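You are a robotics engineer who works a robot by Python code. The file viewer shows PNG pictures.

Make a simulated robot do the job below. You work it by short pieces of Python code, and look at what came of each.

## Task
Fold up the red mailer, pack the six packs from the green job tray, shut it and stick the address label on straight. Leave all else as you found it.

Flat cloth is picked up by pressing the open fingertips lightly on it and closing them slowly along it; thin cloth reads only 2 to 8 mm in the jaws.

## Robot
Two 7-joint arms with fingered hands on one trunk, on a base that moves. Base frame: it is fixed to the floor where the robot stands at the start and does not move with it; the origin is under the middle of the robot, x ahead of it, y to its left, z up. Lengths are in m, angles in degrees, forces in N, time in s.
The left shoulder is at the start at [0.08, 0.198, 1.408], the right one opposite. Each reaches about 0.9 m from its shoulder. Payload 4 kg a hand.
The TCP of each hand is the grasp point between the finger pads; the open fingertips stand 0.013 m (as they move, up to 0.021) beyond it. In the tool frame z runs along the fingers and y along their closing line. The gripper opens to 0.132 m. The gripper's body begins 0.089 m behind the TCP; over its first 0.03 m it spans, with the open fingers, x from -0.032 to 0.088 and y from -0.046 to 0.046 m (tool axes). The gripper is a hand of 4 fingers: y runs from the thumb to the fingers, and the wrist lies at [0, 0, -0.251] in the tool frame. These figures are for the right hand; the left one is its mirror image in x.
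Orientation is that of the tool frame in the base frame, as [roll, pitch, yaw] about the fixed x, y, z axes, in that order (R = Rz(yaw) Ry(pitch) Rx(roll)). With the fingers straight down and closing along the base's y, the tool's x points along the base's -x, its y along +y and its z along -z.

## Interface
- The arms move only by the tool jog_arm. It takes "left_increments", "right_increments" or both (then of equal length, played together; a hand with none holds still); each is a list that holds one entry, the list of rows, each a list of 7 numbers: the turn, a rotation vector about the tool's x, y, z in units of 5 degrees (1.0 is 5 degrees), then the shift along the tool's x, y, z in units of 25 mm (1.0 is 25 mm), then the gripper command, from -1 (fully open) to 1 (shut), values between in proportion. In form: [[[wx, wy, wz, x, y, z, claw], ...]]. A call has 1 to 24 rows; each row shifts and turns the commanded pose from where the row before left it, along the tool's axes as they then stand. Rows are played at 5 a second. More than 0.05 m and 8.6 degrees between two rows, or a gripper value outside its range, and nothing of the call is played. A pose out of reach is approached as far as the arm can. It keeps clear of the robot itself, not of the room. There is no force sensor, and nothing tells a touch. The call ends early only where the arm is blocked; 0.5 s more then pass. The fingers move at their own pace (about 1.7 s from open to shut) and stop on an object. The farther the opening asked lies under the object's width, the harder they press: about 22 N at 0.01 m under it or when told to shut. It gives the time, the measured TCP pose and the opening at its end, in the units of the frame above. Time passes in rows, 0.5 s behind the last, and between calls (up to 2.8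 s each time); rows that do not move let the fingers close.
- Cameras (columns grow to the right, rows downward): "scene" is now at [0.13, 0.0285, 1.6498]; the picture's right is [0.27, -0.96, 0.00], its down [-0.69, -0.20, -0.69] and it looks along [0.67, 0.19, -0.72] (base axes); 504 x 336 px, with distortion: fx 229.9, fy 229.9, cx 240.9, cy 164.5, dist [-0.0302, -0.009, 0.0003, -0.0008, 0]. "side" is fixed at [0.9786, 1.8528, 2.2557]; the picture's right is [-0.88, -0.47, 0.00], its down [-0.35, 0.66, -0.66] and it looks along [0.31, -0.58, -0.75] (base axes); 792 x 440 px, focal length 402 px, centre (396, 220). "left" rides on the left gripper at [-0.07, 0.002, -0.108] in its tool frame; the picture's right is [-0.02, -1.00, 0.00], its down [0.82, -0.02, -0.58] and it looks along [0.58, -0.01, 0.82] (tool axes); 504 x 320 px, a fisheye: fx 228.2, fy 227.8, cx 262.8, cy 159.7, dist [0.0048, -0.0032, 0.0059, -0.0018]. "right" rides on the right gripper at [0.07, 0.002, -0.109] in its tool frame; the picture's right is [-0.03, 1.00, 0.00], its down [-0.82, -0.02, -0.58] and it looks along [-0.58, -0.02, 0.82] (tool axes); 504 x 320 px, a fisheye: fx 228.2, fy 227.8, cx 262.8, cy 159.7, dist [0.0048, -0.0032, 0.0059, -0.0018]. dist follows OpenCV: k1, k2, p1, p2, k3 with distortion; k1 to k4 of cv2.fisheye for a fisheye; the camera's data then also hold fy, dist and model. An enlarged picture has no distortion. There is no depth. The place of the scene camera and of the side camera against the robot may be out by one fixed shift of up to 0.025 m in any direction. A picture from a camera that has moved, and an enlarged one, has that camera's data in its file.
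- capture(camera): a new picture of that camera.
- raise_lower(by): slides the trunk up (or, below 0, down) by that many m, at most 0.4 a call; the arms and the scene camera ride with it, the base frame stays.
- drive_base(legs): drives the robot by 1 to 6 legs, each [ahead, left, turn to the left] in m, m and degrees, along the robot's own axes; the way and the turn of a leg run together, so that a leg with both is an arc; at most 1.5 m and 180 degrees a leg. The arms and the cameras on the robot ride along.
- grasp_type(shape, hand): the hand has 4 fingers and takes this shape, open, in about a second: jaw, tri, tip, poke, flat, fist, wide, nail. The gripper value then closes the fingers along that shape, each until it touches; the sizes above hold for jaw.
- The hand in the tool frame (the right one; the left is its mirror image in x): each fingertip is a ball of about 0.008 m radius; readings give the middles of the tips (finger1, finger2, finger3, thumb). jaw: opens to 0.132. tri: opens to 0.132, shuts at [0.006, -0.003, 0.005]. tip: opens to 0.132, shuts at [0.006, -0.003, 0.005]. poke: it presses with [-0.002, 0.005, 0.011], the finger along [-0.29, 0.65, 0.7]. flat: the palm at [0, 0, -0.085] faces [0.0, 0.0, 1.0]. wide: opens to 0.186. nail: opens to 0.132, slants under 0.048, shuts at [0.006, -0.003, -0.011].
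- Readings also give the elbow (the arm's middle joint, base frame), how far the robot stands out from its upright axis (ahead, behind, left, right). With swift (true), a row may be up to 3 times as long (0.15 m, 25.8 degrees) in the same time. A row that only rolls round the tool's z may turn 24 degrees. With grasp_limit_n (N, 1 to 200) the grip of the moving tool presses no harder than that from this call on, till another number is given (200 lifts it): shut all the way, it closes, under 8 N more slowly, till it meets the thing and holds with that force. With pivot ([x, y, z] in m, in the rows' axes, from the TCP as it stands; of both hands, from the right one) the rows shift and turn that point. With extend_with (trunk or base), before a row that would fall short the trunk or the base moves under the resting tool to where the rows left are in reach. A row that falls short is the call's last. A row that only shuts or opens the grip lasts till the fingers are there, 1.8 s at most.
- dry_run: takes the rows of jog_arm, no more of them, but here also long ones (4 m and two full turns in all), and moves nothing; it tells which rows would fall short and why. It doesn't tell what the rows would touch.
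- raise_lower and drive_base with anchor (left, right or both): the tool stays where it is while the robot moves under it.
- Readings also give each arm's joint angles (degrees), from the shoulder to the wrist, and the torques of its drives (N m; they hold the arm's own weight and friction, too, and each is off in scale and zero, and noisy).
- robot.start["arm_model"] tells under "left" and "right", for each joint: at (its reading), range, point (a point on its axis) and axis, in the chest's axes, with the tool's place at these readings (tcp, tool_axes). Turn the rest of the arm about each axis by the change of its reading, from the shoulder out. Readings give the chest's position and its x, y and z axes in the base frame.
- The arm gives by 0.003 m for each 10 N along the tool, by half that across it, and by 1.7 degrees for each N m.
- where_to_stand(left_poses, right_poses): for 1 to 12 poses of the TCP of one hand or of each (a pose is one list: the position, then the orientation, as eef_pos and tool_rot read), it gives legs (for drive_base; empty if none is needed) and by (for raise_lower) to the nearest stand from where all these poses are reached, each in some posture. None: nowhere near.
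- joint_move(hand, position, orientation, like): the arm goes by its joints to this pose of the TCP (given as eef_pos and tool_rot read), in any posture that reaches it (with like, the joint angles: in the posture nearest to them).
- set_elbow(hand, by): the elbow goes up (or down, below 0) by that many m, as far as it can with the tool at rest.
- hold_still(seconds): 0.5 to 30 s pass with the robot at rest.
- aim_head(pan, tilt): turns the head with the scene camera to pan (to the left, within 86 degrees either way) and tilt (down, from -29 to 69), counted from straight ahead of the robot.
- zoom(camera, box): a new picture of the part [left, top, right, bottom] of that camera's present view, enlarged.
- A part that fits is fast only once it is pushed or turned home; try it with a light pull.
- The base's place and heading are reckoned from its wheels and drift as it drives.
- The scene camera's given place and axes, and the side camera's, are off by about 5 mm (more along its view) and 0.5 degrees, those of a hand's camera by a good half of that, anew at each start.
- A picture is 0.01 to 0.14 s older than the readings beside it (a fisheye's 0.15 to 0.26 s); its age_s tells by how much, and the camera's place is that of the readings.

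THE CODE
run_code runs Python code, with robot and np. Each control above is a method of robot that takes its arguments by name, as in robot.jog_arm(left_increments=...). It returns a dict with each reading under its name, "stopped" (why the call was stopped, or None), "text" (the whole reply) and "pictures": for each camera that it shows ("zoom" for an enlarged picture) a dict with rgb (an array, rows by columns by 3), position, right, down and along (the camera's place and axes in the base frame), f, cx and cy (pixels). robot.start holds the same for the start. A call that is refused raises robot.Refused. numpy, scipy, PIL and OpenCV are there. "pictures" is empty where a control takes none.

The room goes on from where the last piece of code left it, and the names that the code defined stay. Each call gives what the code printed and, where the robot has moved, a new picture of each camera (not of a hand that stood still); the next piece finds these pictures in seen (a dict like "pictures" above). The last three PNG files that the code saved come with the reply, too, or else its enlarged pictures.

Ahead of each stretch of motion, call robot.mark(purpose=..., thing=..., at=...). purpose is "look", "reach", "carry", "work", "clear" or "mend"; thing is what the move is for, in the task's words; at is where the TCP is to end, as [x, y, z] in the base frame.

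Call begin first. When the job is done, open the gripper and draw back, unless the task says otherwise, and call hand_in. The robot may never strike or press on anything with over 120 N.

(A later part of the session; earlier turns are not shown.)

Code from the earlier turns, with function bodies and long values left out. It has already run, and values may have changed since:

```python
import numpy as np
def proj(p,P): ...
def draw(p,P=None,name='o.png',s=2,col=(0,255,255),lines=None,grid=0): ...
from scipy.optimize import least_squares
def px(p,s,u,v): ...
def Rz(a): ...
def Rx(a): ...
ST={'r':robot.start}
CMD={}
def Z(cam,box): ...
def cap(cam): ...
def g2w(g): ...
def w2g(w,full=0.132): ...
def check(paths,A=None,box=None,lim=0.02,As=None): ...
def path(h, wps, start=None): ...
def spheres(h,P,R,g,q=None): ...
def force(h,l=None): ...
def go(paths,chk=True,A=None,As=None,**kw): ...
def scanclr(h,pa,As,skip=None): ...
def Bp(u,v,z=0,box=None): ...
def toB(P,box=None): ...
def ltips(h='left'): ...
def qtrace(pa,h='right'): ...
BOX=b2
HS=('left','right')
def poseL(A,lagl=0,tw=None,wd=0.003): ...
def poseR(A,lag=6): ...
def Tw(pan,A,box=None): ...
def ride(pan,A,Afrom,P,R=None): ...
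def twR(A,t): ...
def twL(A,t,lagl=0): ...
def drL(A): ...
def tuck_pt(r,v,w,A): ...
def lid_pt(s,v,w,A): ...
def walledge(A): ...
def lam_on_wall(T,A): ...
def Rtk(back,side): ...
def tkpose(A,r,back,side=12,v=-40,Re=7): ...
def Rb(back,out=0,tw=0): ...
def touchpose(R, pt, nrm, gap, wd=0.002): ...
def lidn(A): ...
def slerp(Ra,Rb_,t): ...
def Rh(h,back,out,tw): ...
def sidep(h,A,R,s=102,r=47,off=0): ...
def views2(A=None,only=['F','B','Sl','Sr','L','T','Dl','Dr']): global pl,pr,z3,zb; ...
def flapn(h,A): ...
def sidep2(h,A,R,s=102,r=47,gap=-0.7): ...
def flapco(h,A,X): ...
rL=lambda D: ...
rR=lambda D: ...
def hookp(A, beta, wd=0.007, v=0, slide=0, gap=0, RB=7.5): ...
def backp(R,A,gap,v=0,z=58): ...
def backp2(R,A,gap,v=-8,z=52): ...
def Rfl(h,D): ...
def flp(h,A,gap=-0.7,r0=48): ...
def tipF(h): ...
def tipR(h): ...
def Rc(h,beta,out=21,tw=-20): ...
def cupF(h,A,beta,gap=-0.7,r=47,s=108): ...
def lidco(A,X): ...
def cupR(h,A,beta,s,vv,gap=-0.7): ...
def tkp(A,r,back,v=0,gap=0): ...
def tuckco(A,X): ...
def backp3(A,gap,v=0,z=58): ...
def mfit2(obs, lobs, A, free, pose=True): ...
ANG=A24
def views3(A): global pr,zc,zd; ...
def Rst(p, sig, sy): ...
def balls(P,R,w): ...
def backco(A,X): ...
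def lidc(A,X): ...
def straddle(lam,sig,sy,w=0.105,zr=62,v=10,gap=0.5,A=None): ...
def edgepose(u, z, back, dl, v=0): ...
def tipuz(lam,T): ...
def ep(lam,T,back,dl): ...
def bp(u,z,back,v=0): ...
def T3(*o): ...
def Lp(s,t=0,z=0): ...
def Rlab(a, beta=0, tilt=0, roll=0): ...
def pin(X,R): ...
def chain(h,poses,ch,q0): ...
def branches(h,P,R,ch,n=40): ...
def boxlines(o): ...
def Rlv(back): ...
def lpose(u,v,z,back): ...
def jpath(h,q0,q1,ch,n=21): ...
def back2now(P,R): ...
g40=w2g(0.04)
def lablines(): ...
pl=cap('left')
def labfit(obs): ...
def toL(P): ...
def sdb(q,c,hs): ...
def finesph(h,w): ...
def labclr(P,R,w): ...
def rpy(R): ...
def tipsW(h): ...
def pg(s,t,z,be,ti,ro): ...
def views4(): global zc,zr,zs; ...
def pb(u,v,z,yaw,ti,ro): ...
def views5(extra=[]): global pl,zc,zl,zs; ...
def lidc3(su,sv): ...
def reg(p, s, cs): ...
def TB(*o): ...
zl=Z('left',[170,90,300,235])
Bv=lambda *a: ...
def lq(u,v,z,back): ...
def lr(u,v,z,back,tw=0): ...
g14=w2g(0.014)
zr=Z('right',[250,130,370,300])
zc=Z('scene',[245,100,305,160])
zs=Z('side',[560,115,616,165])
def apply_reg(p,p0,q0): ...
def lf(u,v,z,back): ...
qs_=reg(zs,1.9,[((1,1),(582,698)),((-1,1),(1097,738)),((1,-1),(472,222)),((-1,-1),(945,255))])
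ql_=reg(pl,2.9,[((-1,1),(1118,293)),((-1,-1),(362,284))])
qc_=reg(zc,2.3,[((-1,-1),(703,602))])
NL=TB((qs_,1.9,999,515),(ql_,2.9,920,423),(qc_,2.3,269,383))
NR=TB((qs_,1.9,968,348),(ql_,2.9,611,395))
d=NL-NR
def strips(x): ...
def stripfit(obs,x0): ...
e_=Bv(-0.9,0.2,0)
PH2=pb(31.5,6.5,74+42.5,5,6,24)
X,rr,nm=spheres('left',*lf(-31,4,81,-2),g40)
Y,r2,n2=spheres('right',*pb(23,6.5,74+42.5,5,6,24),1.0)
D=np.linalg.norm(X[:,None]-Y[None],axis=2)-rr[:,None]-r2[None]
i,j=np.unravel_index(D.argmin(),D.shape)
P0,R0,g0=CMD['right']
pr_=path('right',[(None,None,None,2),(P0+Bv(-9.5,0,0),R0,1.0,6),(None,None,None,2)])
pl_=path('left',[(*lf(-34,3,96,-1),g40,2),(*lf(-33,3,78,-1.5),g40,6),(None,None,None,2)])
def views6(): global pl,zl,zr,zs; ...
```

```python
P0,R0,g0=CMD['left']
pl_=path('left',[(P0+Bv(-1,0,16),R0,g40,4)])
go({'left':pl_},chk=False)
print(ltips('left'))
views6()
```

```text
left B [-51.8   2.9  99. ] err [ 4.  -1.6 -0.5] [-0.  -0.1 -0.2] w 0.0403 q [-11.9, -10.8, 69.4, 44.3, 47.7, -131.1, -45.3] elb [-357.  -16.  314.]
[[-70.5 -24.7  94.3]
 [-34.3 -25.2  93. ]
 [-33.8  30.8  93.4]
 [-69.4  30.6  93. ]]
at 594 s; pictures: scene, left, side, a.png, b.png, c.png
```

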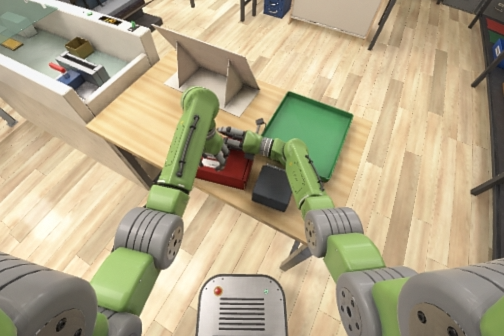

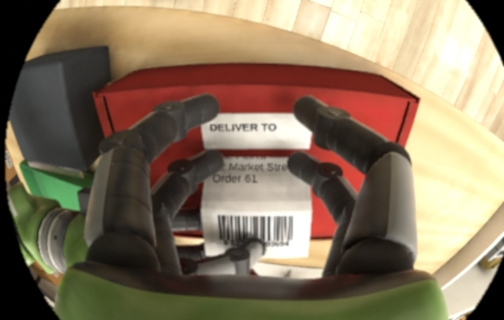

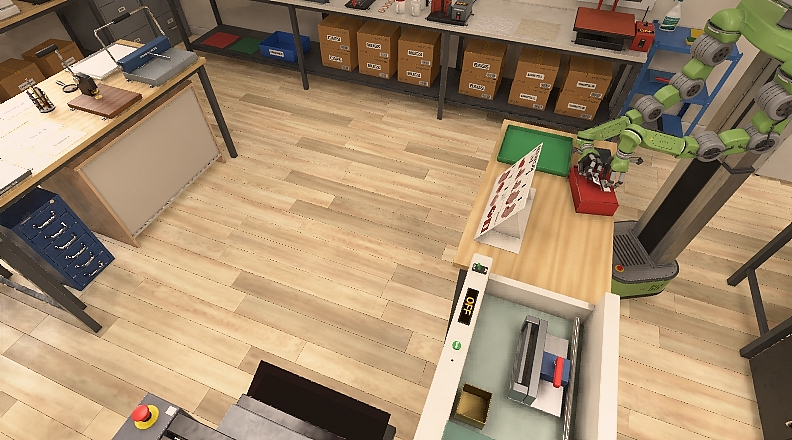

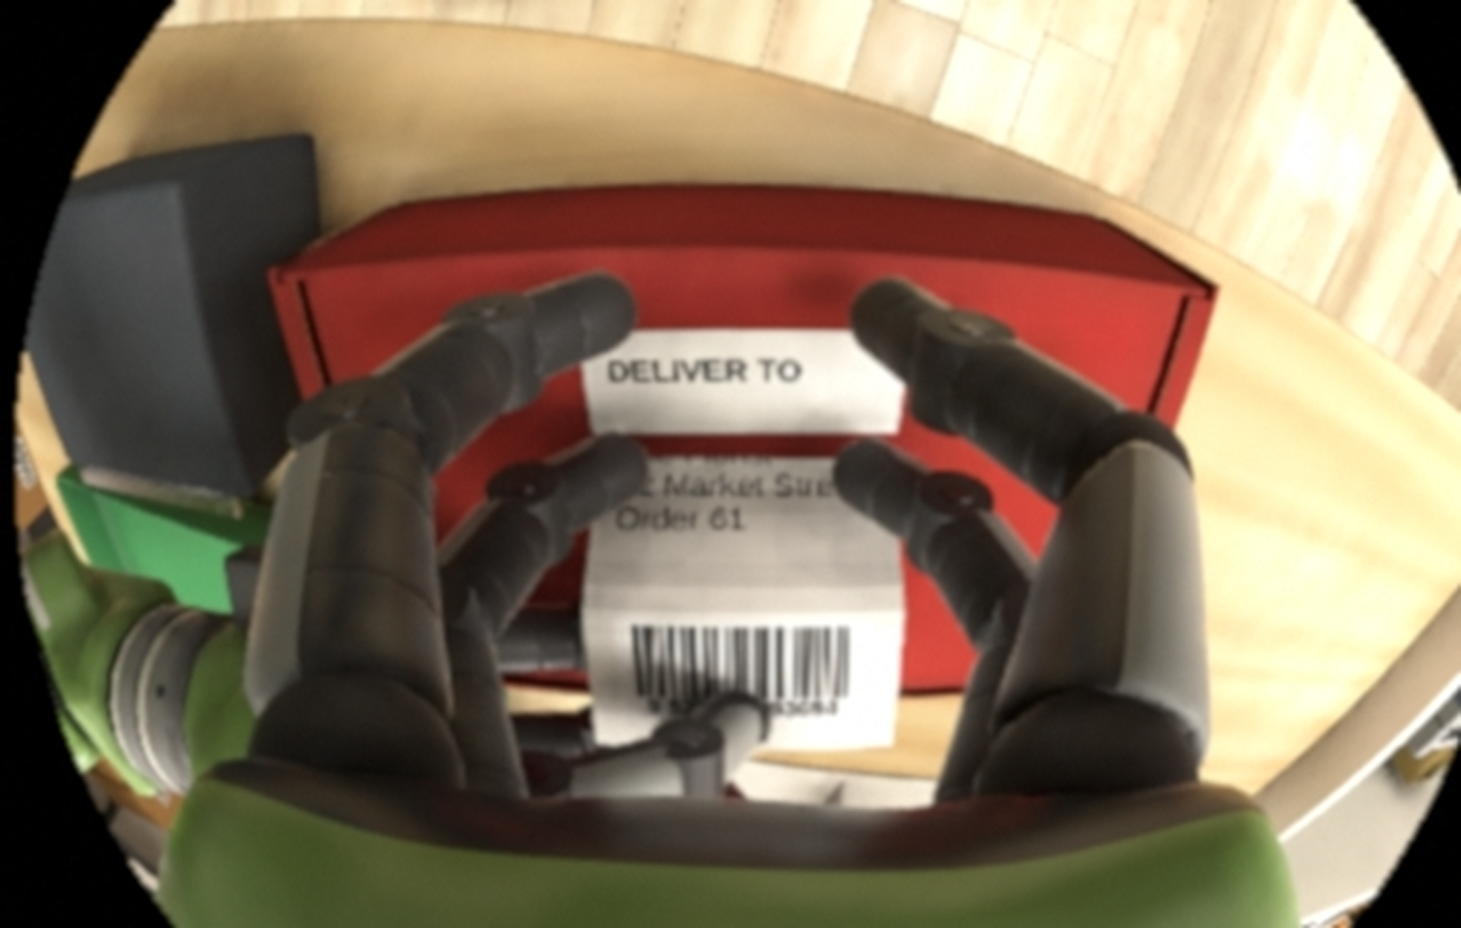

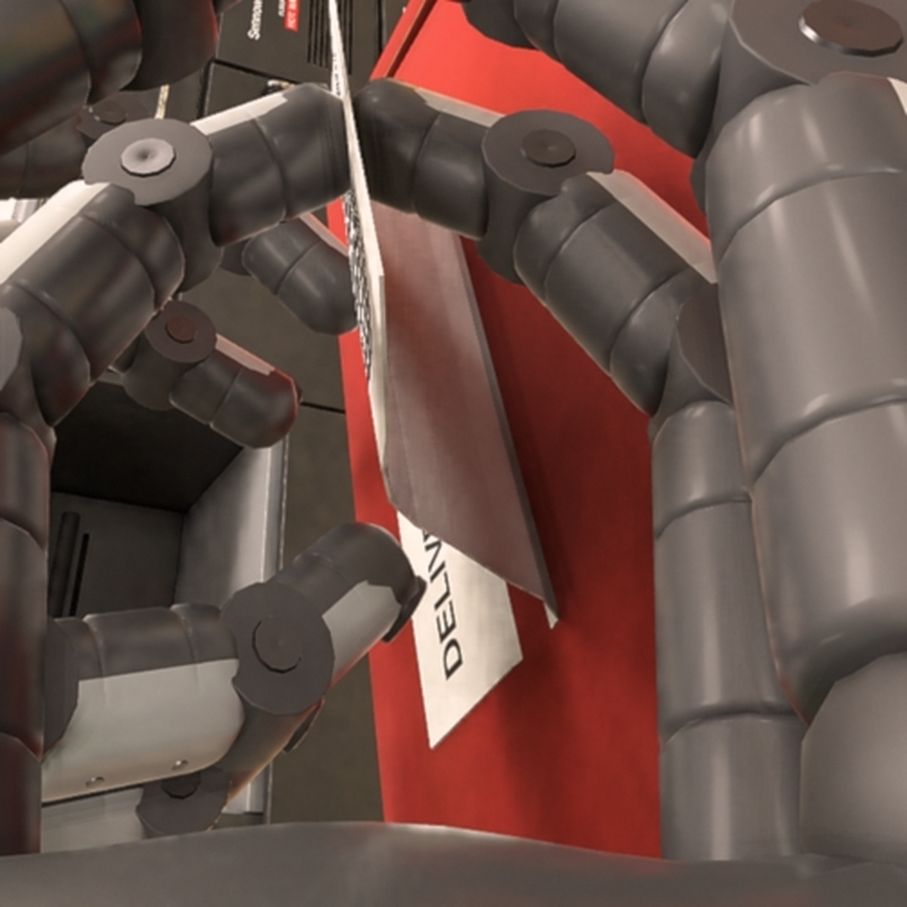

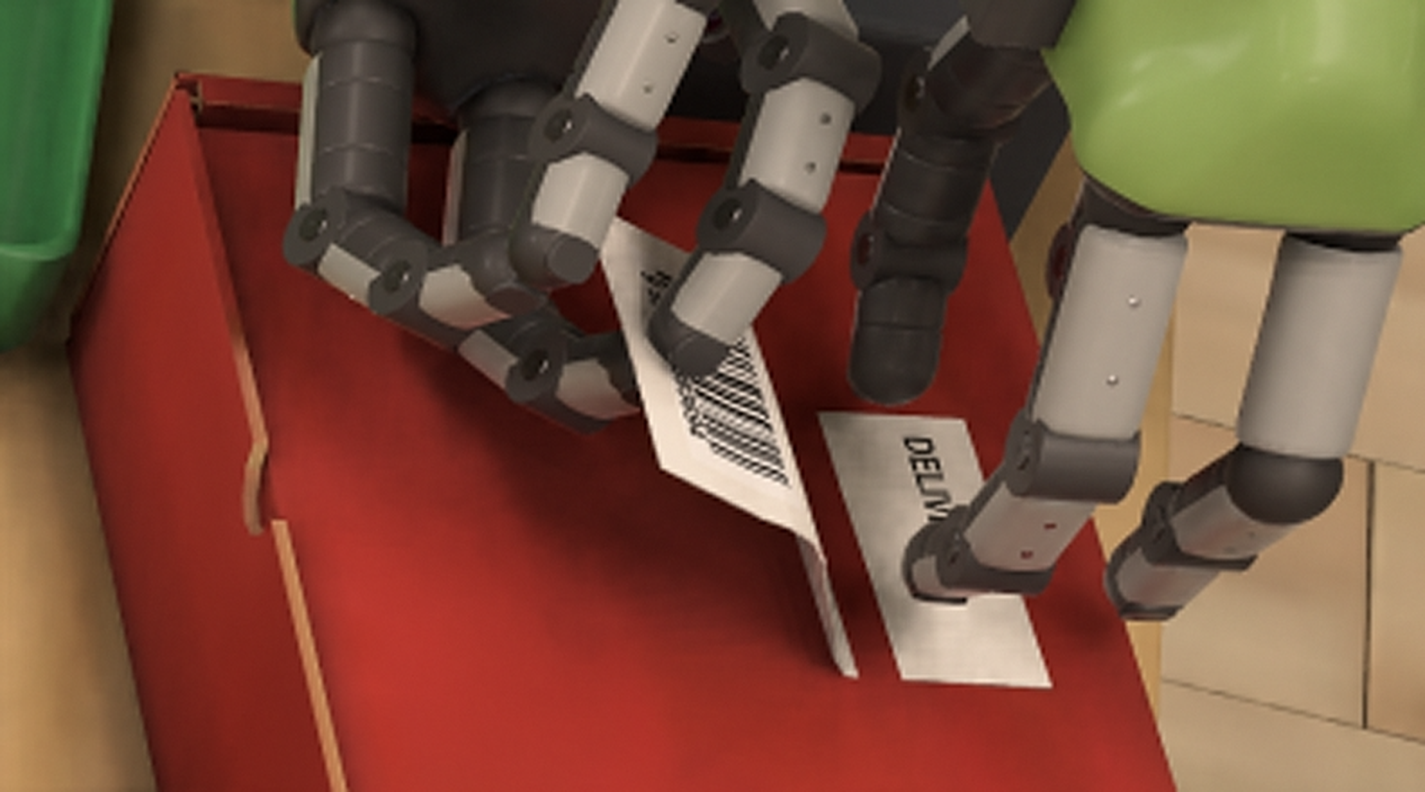

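```python
def lowball(u,v,z,yaw,ti,ro,w):
    R=Rlab(BOX['a']+yaw,-6,ti,ro);return Bp(u,v,z)-R@np.array([-0.018,0.008+w/2,0.005])-e_,R
e_=Bv(-1.5,0.5,0)
P0,R0,g0=CMD['left']
pl_=path('left',[(*lf(-32,3,78,-1.5),g40,4),(None,None,None,8)])
pr_=path('right',[(None,None,None,2),(*lowball(24.5,5,109,5,9,24,0.014),g14,4),(*lowball(46,5,103,5,14,24,0.014),g14,6)])
scanclr('right',pr_,[ANG])
robot.mark(purpose='clear',thing='address label',at=pr_[-1][0].tolist())
go({'left':pl_,'right':pr_})
print(ltips('left'),ltips('right'),ST['r']['right_fingertips'])
views6()
```

```text
0:L3 1:L3 2:L3 3:L4 4:L6 5:L6 6:L6 7:L7 8:L7 9:L7 10:L6 11:L4
12 rows; left/tip/L -4@3, left/tip/B -1@3, right/fing/L 3@0, right/body/L 6@0, right/body/Dr 6@0, right/body/Rr 7@0, right/body/Ir 7@0, right/body/Sr 8@0, self 14@5, right/body/FEr 15@0, right/body/label 18@0 {'left': array([ -12.,  -10.,   67.,   45.,   46., -128.,  -47.]), 'right': array([ -6.,   5.,  38.,  35., 105., -72.,  77.])}
left B [-49.2   2.3  85.8] err [ 4.7 -2.2  2.3] [-0.2 -0.6 -0.2] w 0.0412 q [-11.8, -9.6, 66.7, 44.3, 46.1, -128.3, -47.1] elb [-351.  -12.  314.]
right B [ 56.8   2.7 125. ] err [-0.7  0.5  0.4] [0.3 0.1 0.1] w 0.0141 q [-6.2, 4.3, 37.9, 35.2, 105.5, -72.7, 76.8] elb [-242. -348.  273.]
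[[-67.8 -25.3  81. ]
 [-31.  -27.4  80.2]
 [-31.1  30.1  80.2]
 [-66.7  30.   79.6]] [[ 79.6   3.9 117.6]
 [ 47.    6.  102.1]
 [ 34.9  11.5 131.3]
 [ 68.4  10.6 145.3]] [[0.0178, 0.0153, 0.0048], [-0.0183, 0.0161, 0.0062], [-0.0177, -0.016, 0.0052], [0.0186, -0.0153, 0.0054]]
at 599 s; pictures: scene, right, left, side, a.png, b.png, c.png
```

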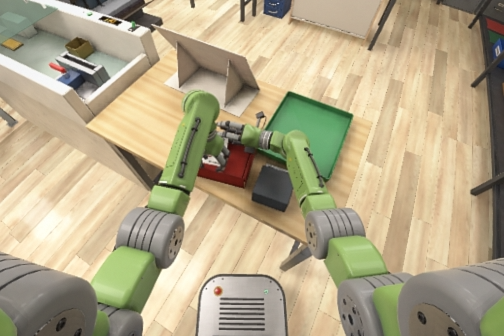

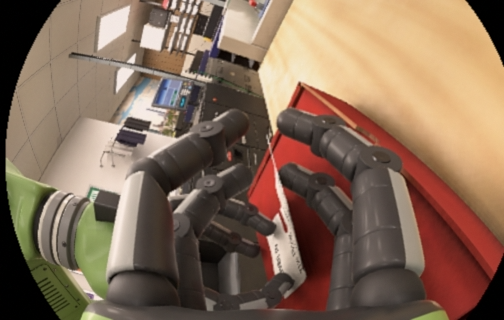

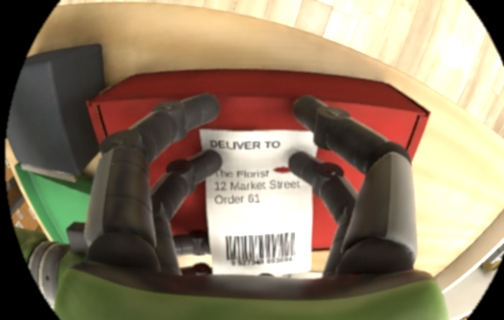

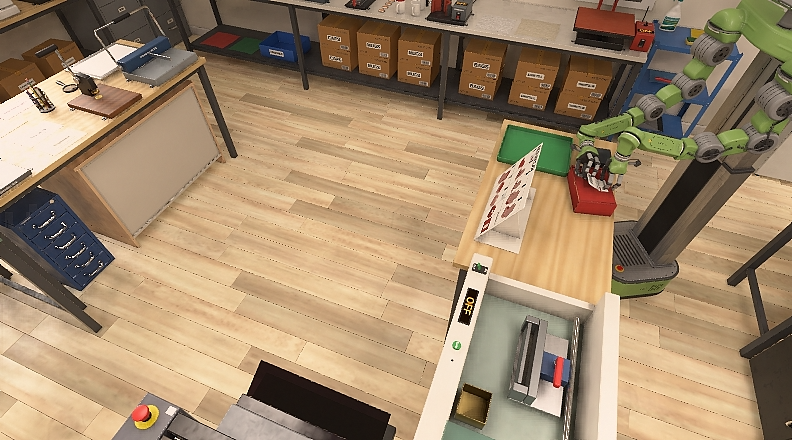

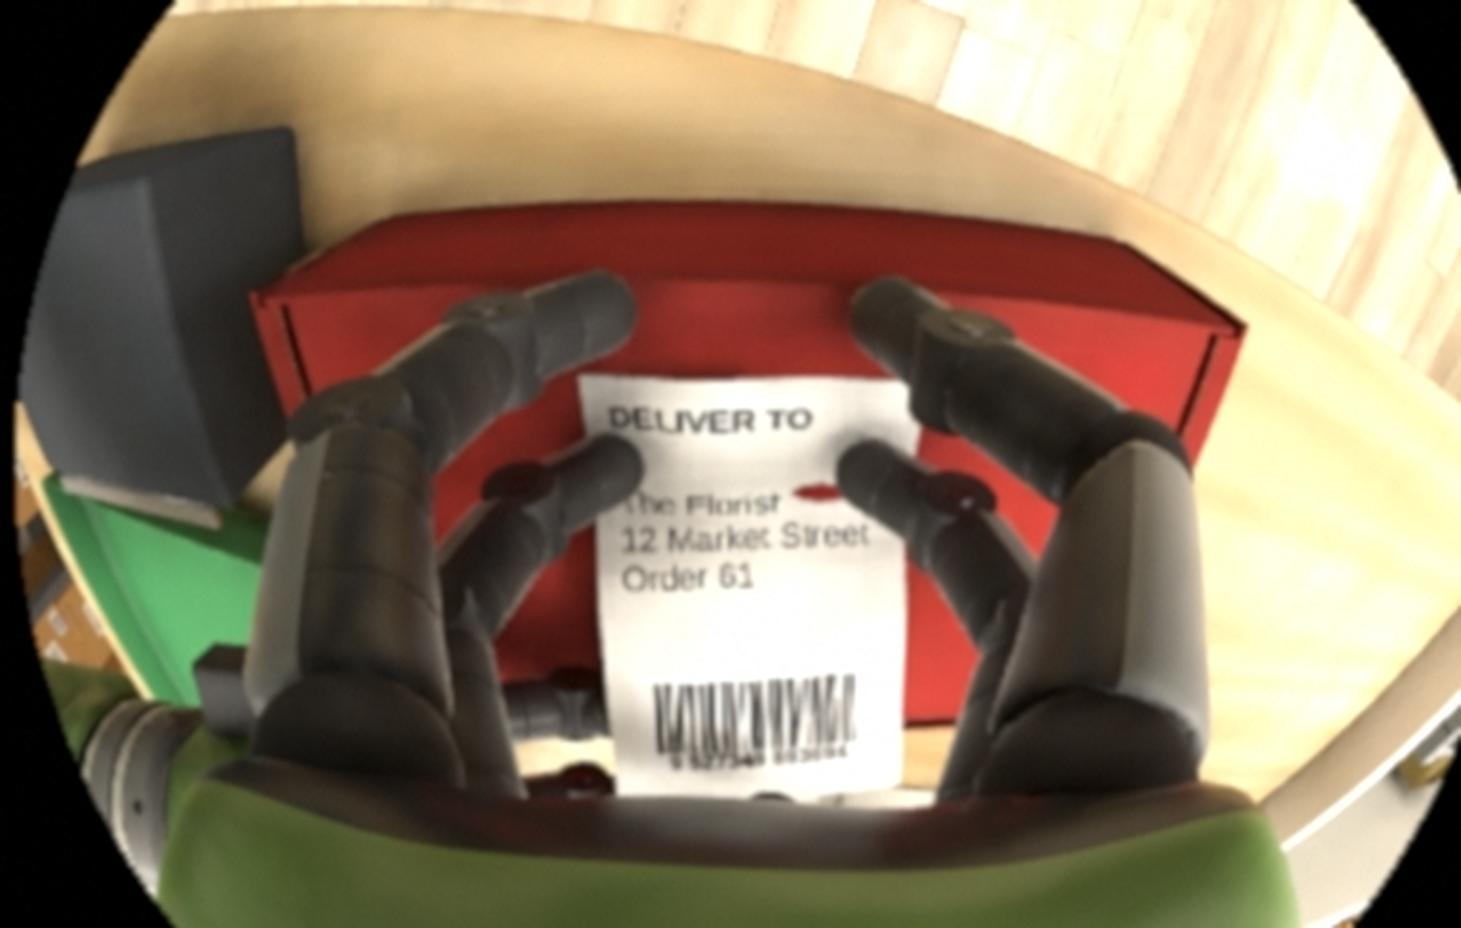

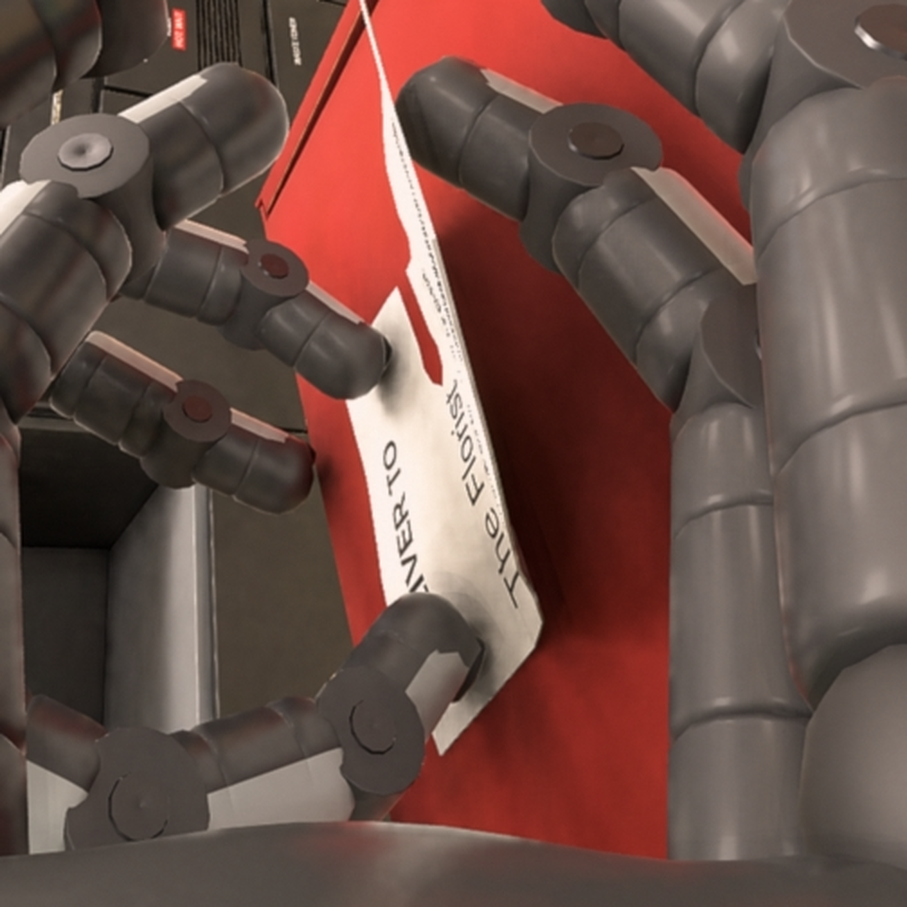

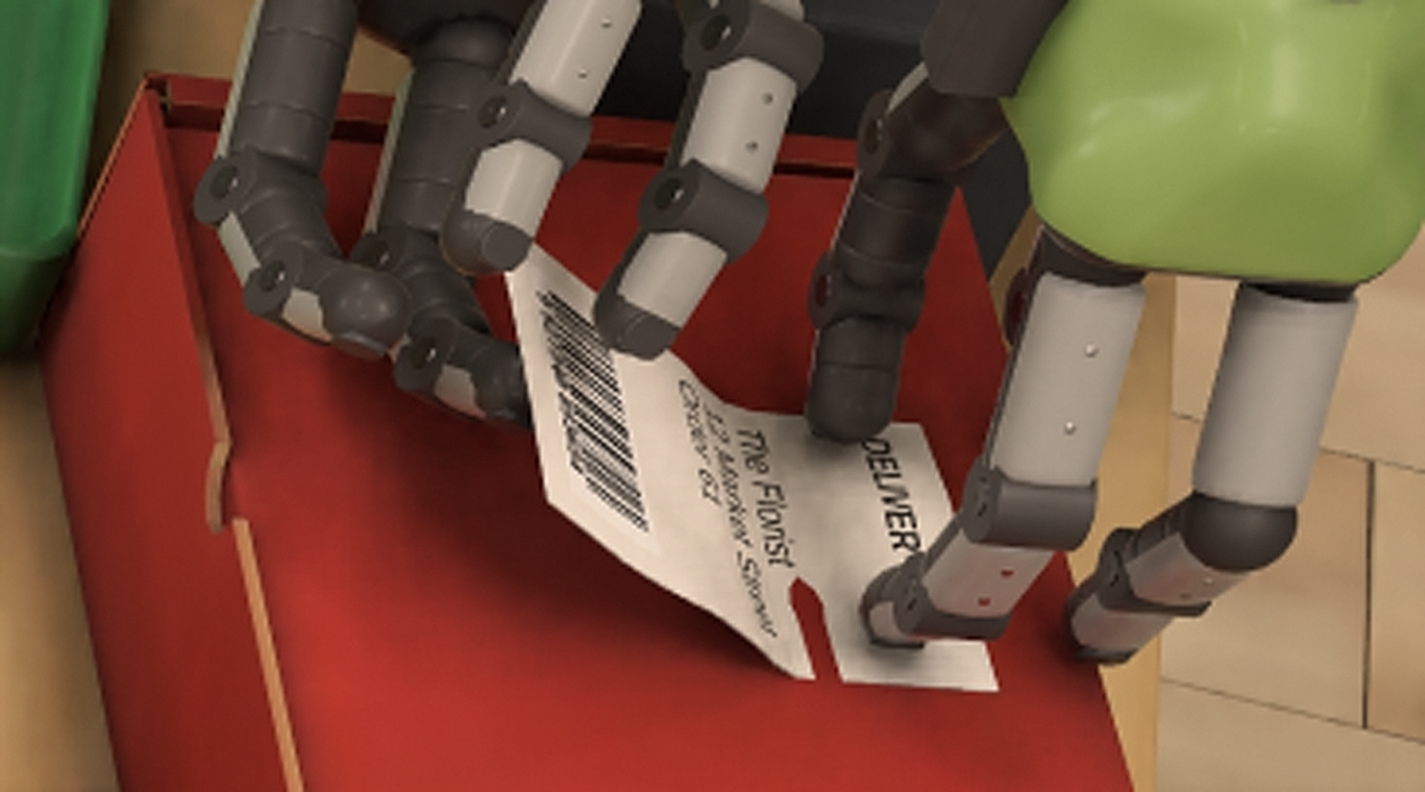

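```python
for h in HS:
    try: print(h,force(h),ST['r'][h+'_joint torques'])
    except Exception as e: print(h,'ERR',e)
views5()
```

```text
left [-1.4  0.2 -6.2] [-1.29, 10.79, 8.97, 7.47, -0.1, -0.42, -0.32]
right ERR 'right'
at 599 s; pictures: a.png, b.png, c.png
```

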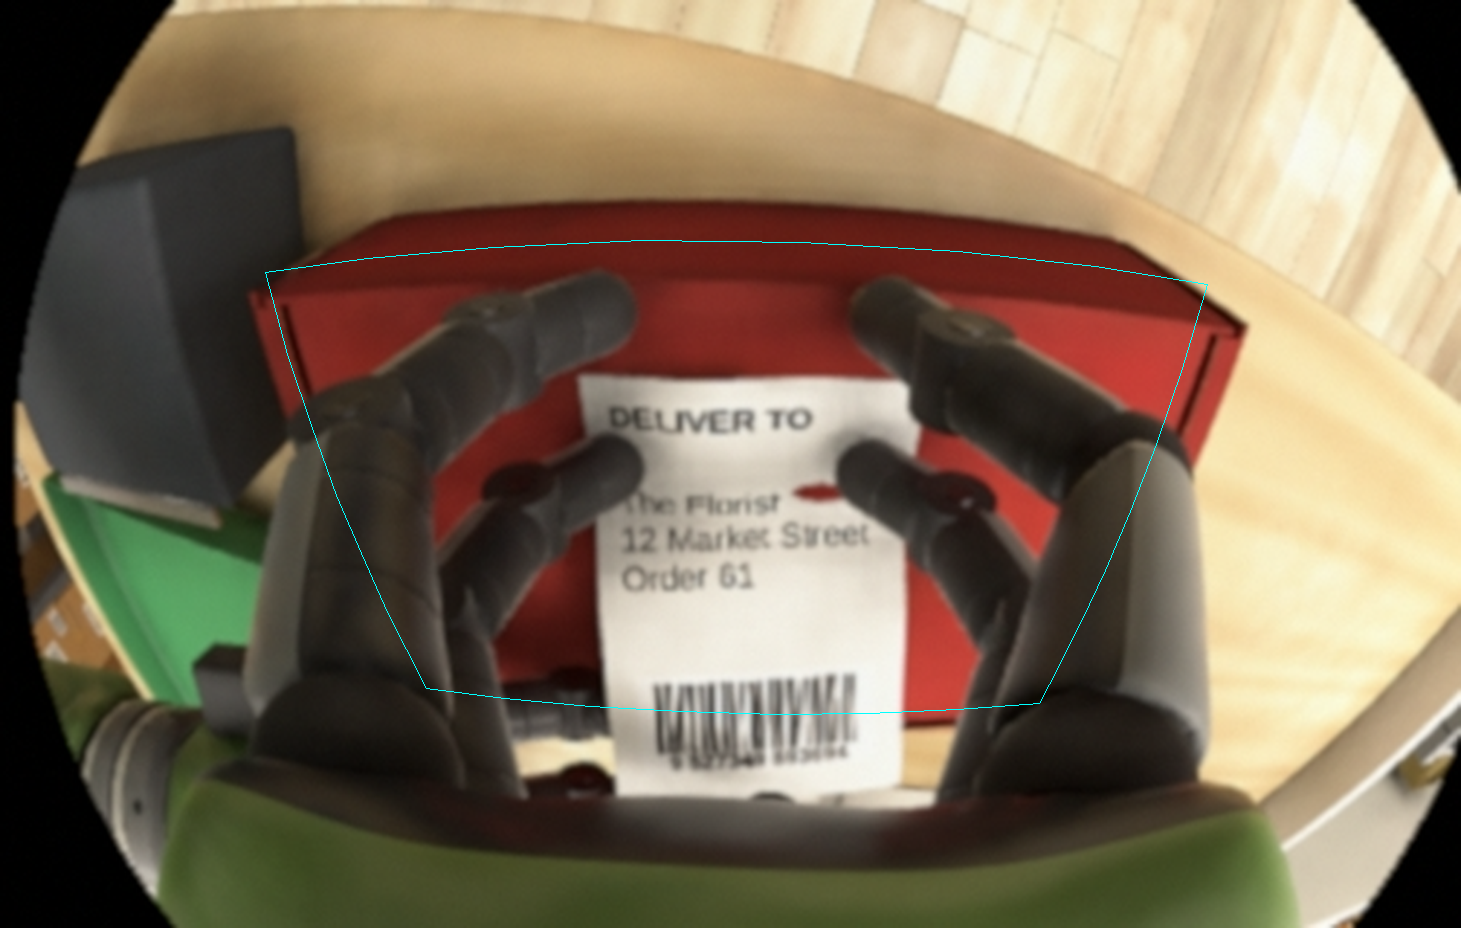

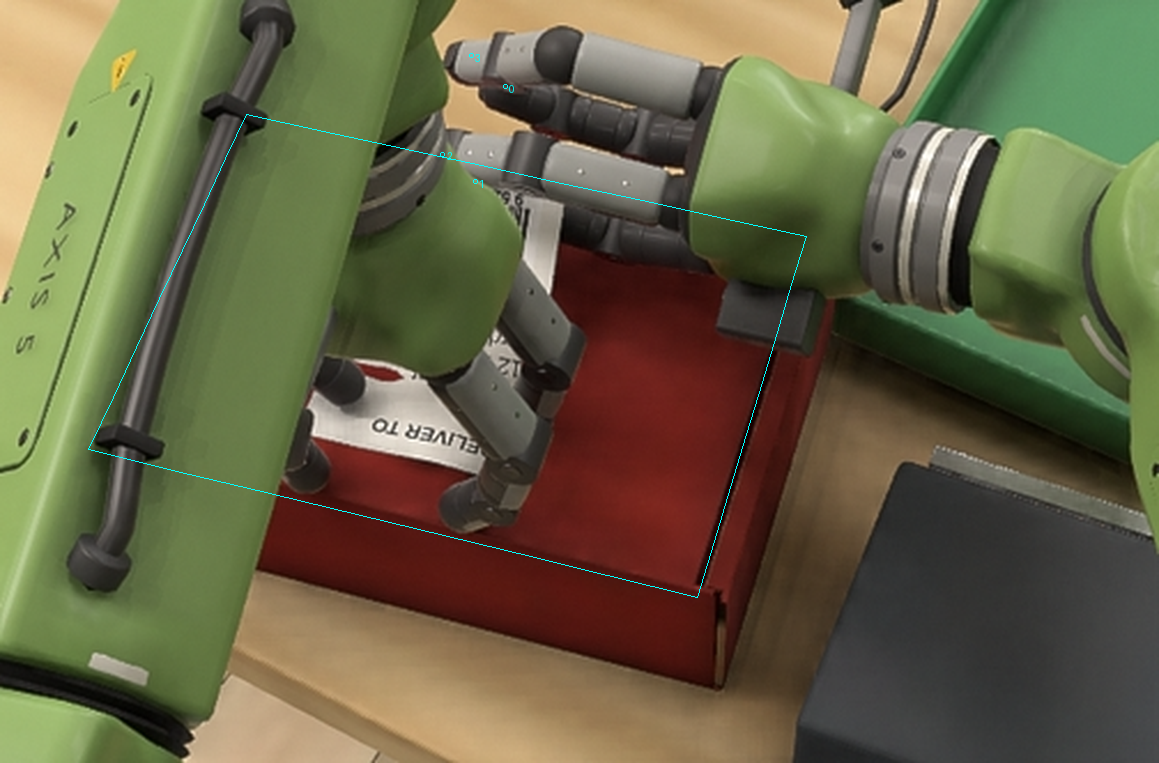

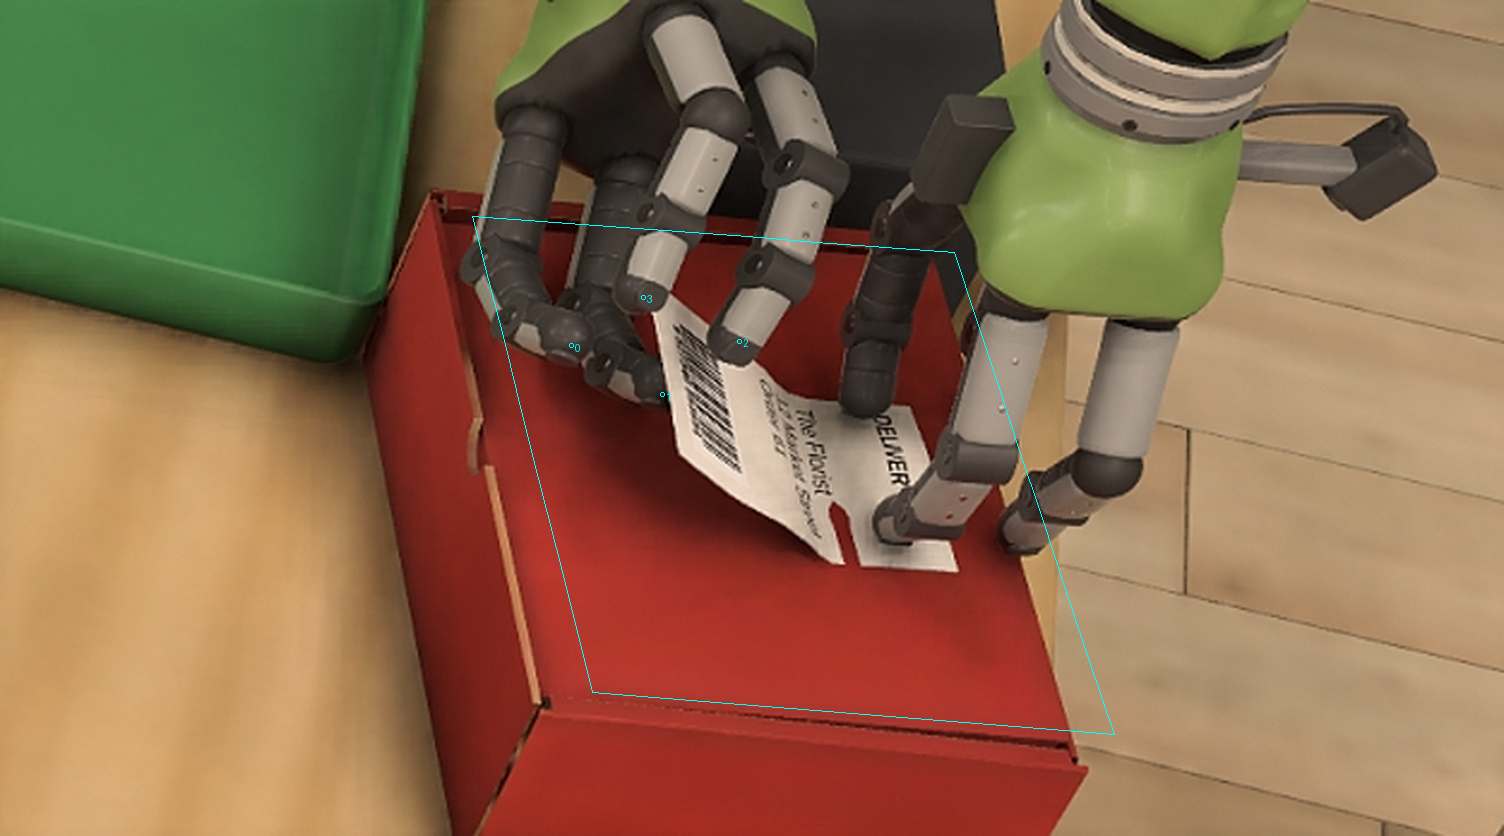

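```python
BOX['O']=Bp(7.5,0,0);BOX['a']-=0.6
def lidclr(P,R,w):
    S=finesph('right',w);q=toB(P+S[:,:3]@R.T);r=S[:,3]*1000
    return round(float((sdb(q,[0,0,36.75],[82,121,36.75])-r).min()),1)
g60=w2g(0.06)
pr_=path('right',[(*lowball(38,5.5,97,5.6,15,19,0.034),w2g(0.034),3),(*lowball(38,5,90,5.6,17,10,0.06),g60,5)])
print([lidclr(p+e_,R,g2w(g)) for p,R,g in pr_]);print(np.round([toB(p+e_+R@[-0.018,0.008+g2w(g)/2,0.005]) for p,R,g in pr_],1))
check({'right':pr_})
```

```text
[3.4, 2.9, 2.6, 2.9, 3.4, 4.1, 4.5, 3.4]
[[ 38.1   5.5 101.1]
 [ 37.9   5.6  99.1]
 [ 38.    5.5  97. ]
 [ 38.1   5.4  95.6]
 [ 38.1   5.3  94.2]
 [ 38.1   5.2  92.8]
 [ 38.    5.1  91.4]
 [ 38.    5.   90. ]]
8 rows; right/fing/L 3@2, right/tip/L 6@7 {'right': array([ -7.,   5.,  44.,  31.,  98., -74.,  97.])}
at 599 s; pictures: none, as the robot has not moved
```

```python
robot.mark(purpose='mend',thing='address label',at=pr_[-1][0].tolist())
go({'right':pr_},chk=False)
print(ltips('left'),ltips('right'),ST['r']['right_fingertips'])
def views6():
    global zl,zr,zs,pl
    zl=Z('left',[170,90,350,280]);draw(zl,None,'a.png',1.8)
    zr=Z('right',[250,110,400,300]);draw(zr,None,'b.png',1.8)
    zs=Z('side',[576,162,612,196]);draw(zs,None,'c.png',1.8)
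views6()
```

```text
right B [ 50.4  10.3 130.5] err [-0.3  0.3  0. ] [-0.2  0.1  0.2] w 0.0611 q [-7.1, 4.6, 43.7, 31.2, 98.1, -73.9, 96.5] elb [-236. -345.  291.]
[[-75.1 -26.3  80.5]
 [-39.  -26.2  80.6]
 [-39.3  28.7  79.7]
 [-74.6  29.   79.2]] [[ 74.6   4.2  96.4]
 [ 40.3   3.5  85.3]
 [ 27.2  26.3 162.4]
 [ 63.   25.3 168.3]] [[0.018, 0.0379, 0.0047], [-0.0176, 0.043, 0.0053], [-0.0175, -0.0384, 0.0054], [0.0187, -0.0379, 0.0047]]
at 601 s; pictures: scene, right, side, a.png, b.png, c.png
```

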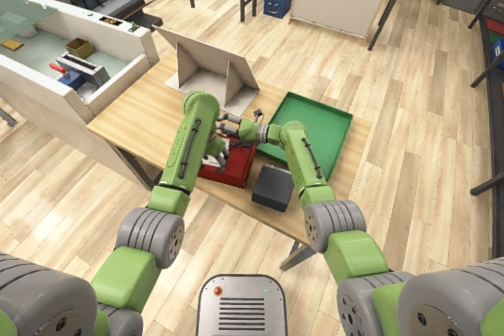

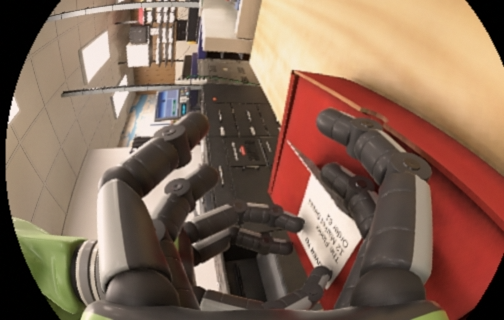

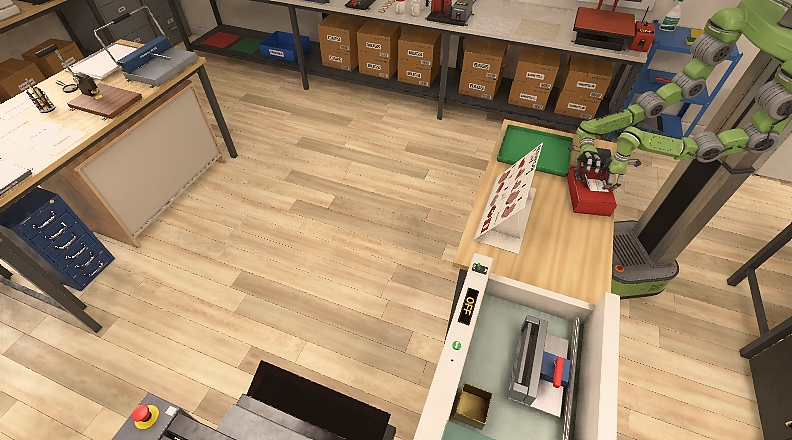

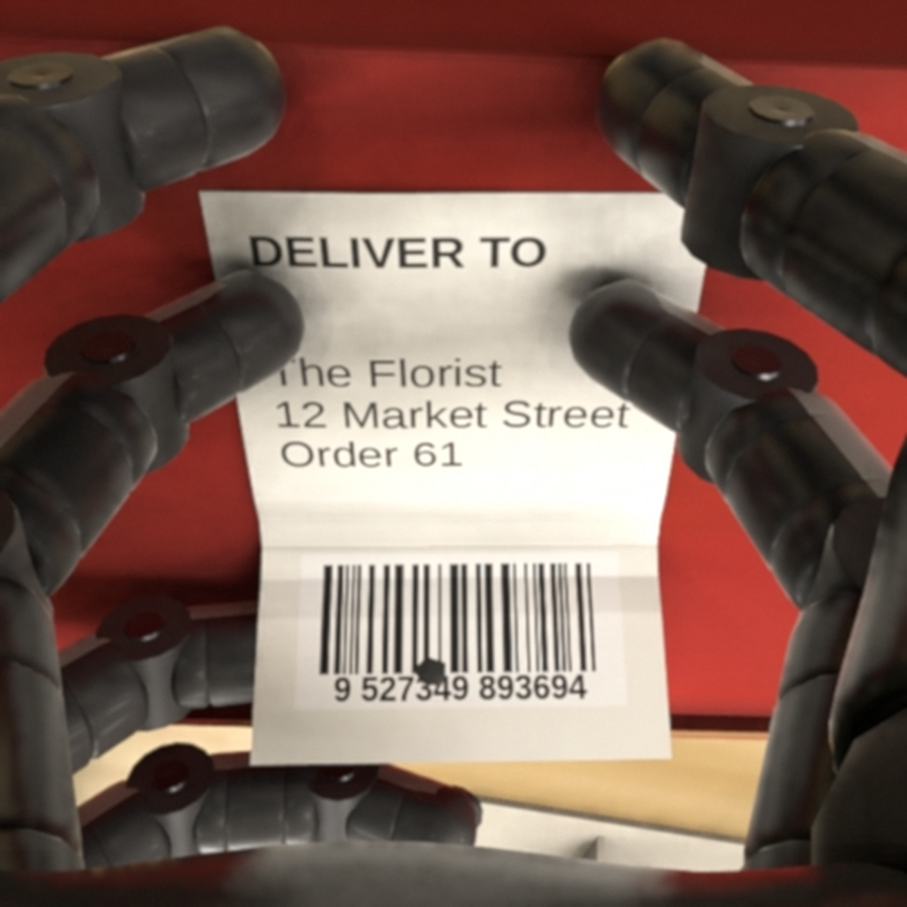

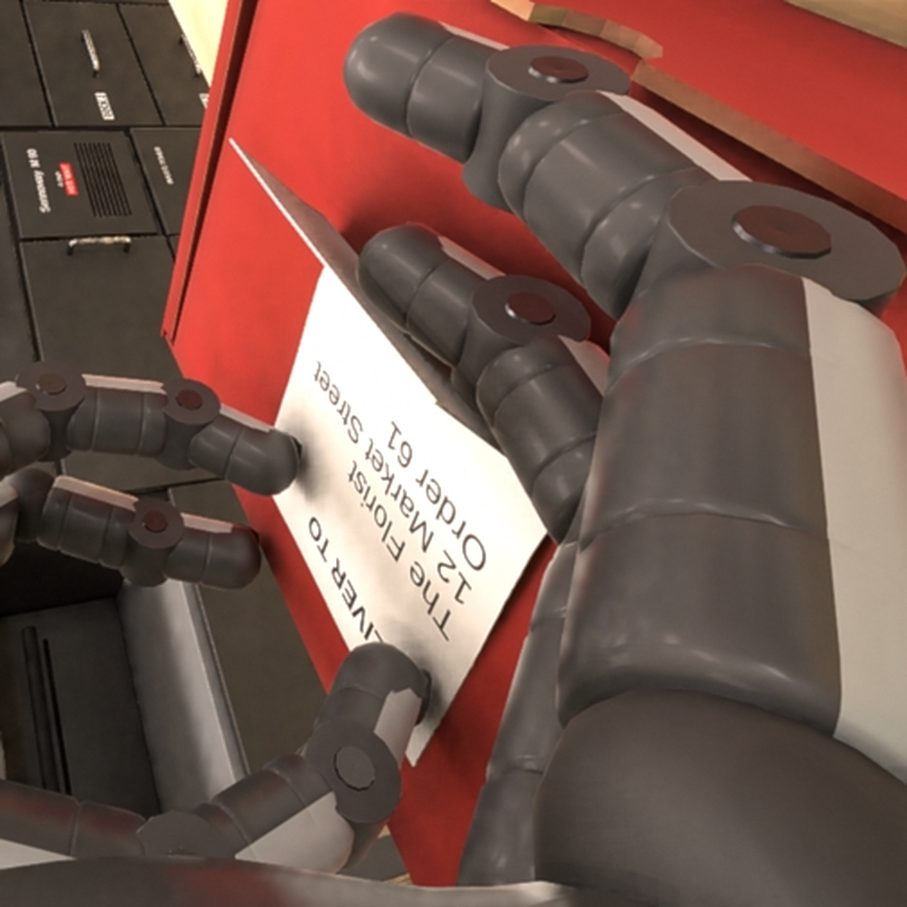

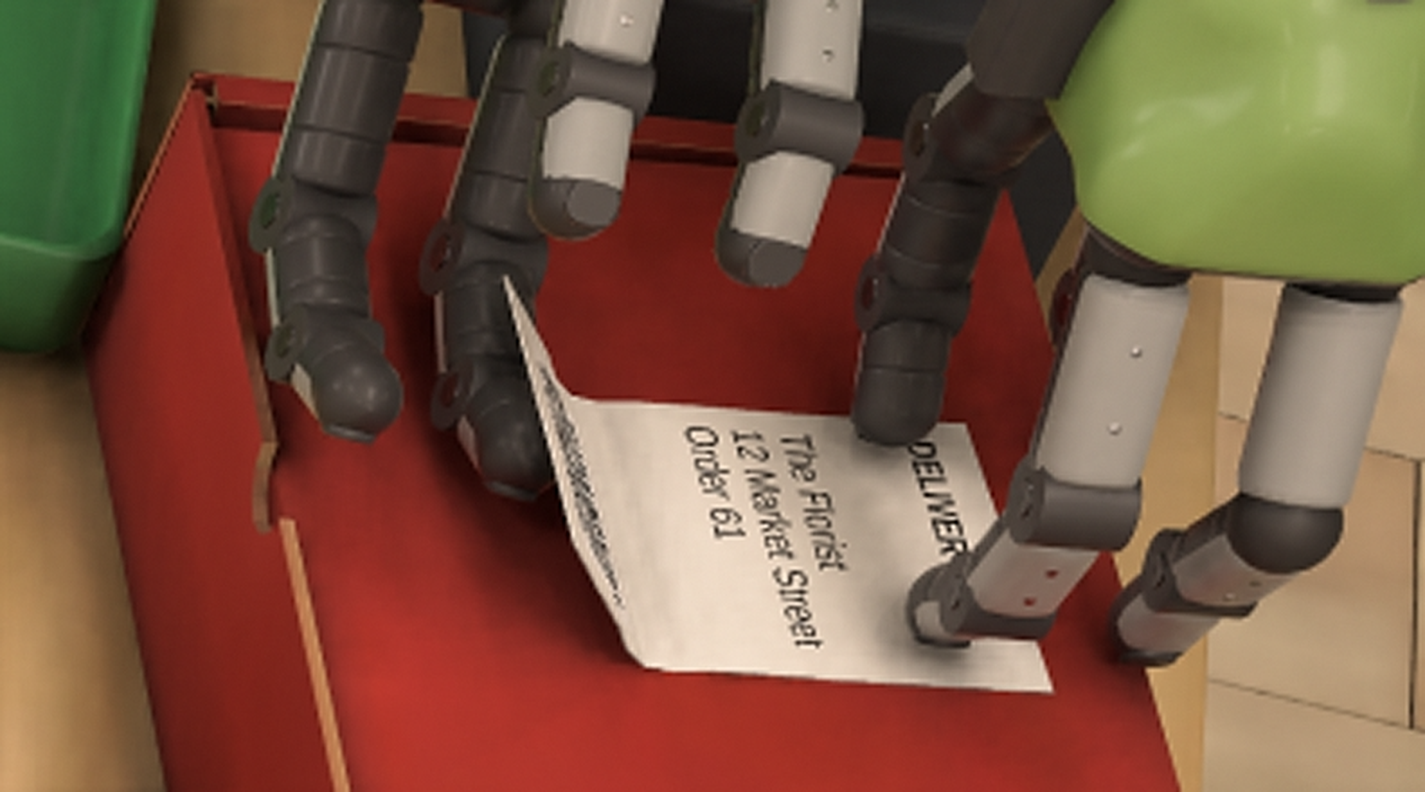

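```python
eL=Bv(4,-2,0);gN=w2g(0.014)
P0,R0,g0=CMD['left']
pl_=path('left',[(P0+Bv(1,0,13),R0,g40,2),(*lr(-52,4,91,30),gN,6),(*lr(-47,4,78,36),gN,3),(*lr(-4,4,77.5,42),gN,7),(*lr(-1,4,73,42),gN,2)])
check({'left':pl_});qtrace(pl_,'left');print(np.round([[min(toB(p+eL+R@[sx*0.018,0,0.005])[2] for sx in(1,-1)),toB(p+eL+R@[-0.018,0,0.005])[0]] for p,R,g in pl_],1).tolist())
```

```text
20 rows; left/tip/L -9@19, self 3@19, left/tip/B 5@0, left/fing/L 6@19 {'left': array([-10., -27.,  50.,  77.,  23., -69., -77.])}
radius/q2 432/-10 433/-10 435/-15 437/-19 441/-23 445/-26 448/-29 451/-32 452/-32 453/-33 454/-34 457/-33 463/-33 471/-31 478/-30 486/-29 492/-28 495/-28 497/-27 498/-27
[[85.8, -75.2], [91.0, -74.5], [92.6, -72.4], [92.9, -68.9], [93.0, -64.5], [92.7, -59.8], [92.0, -55.5], [91.0, -52.0], [87.5, -50.3], [81.4, -48.9], [78.0, -47.0], [77.9, -43.4], [77.8, -37.4], [77.7, -29.9], [77.7, -21.8], [77.7, -14.1], [77.6, -7.9], [77.5, -4.0], [75.9, -2.1], [73.0, -1.0]]
at 601 s; pictures: none, as the robot has not moved
```

```python
robot.mark(purpose='work',thing='address label',at=pl_[-1][0].tolist())
go({'left':pl_},chk=False)
print(ltips('left'),ltips('right'),ST['r']['right_fingertips'],force('left'))
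views6()
```

```text
left B [ 7.9  3.8 95.7] err [ 2.9 -2.2  6.9] [-0.1 -0.6 -0. ] w 0.0146 q [-10.3, -26.5, 50.0, 78.5, 23.4, -70.0, -76.5] elb [-468.  -20.  254.]
[[ -1.6 -11.   80. ]
 [ 24.5 -10.7 104.4]
 [ 26.2  18.6 103.2]
 [ -2.   17.9  79.9]] [[ 74.    3.2  97.2]
 [ 38.7   4.1  89.8]
 [ 26.4  25.1 163.1]
 [ 62.1  23.9 169.1]] [[0.018, 0.0379, 0.0047], [-0.018, 0.0388, 0.0056], [-0.0175, -0.0384, 0.0054], [0.0187, -0.0379, 0.0047]] [  8.7   1.5 -15.2]
at 605 s; pictures: scene, left, side, a.png, b.png, c.png
```

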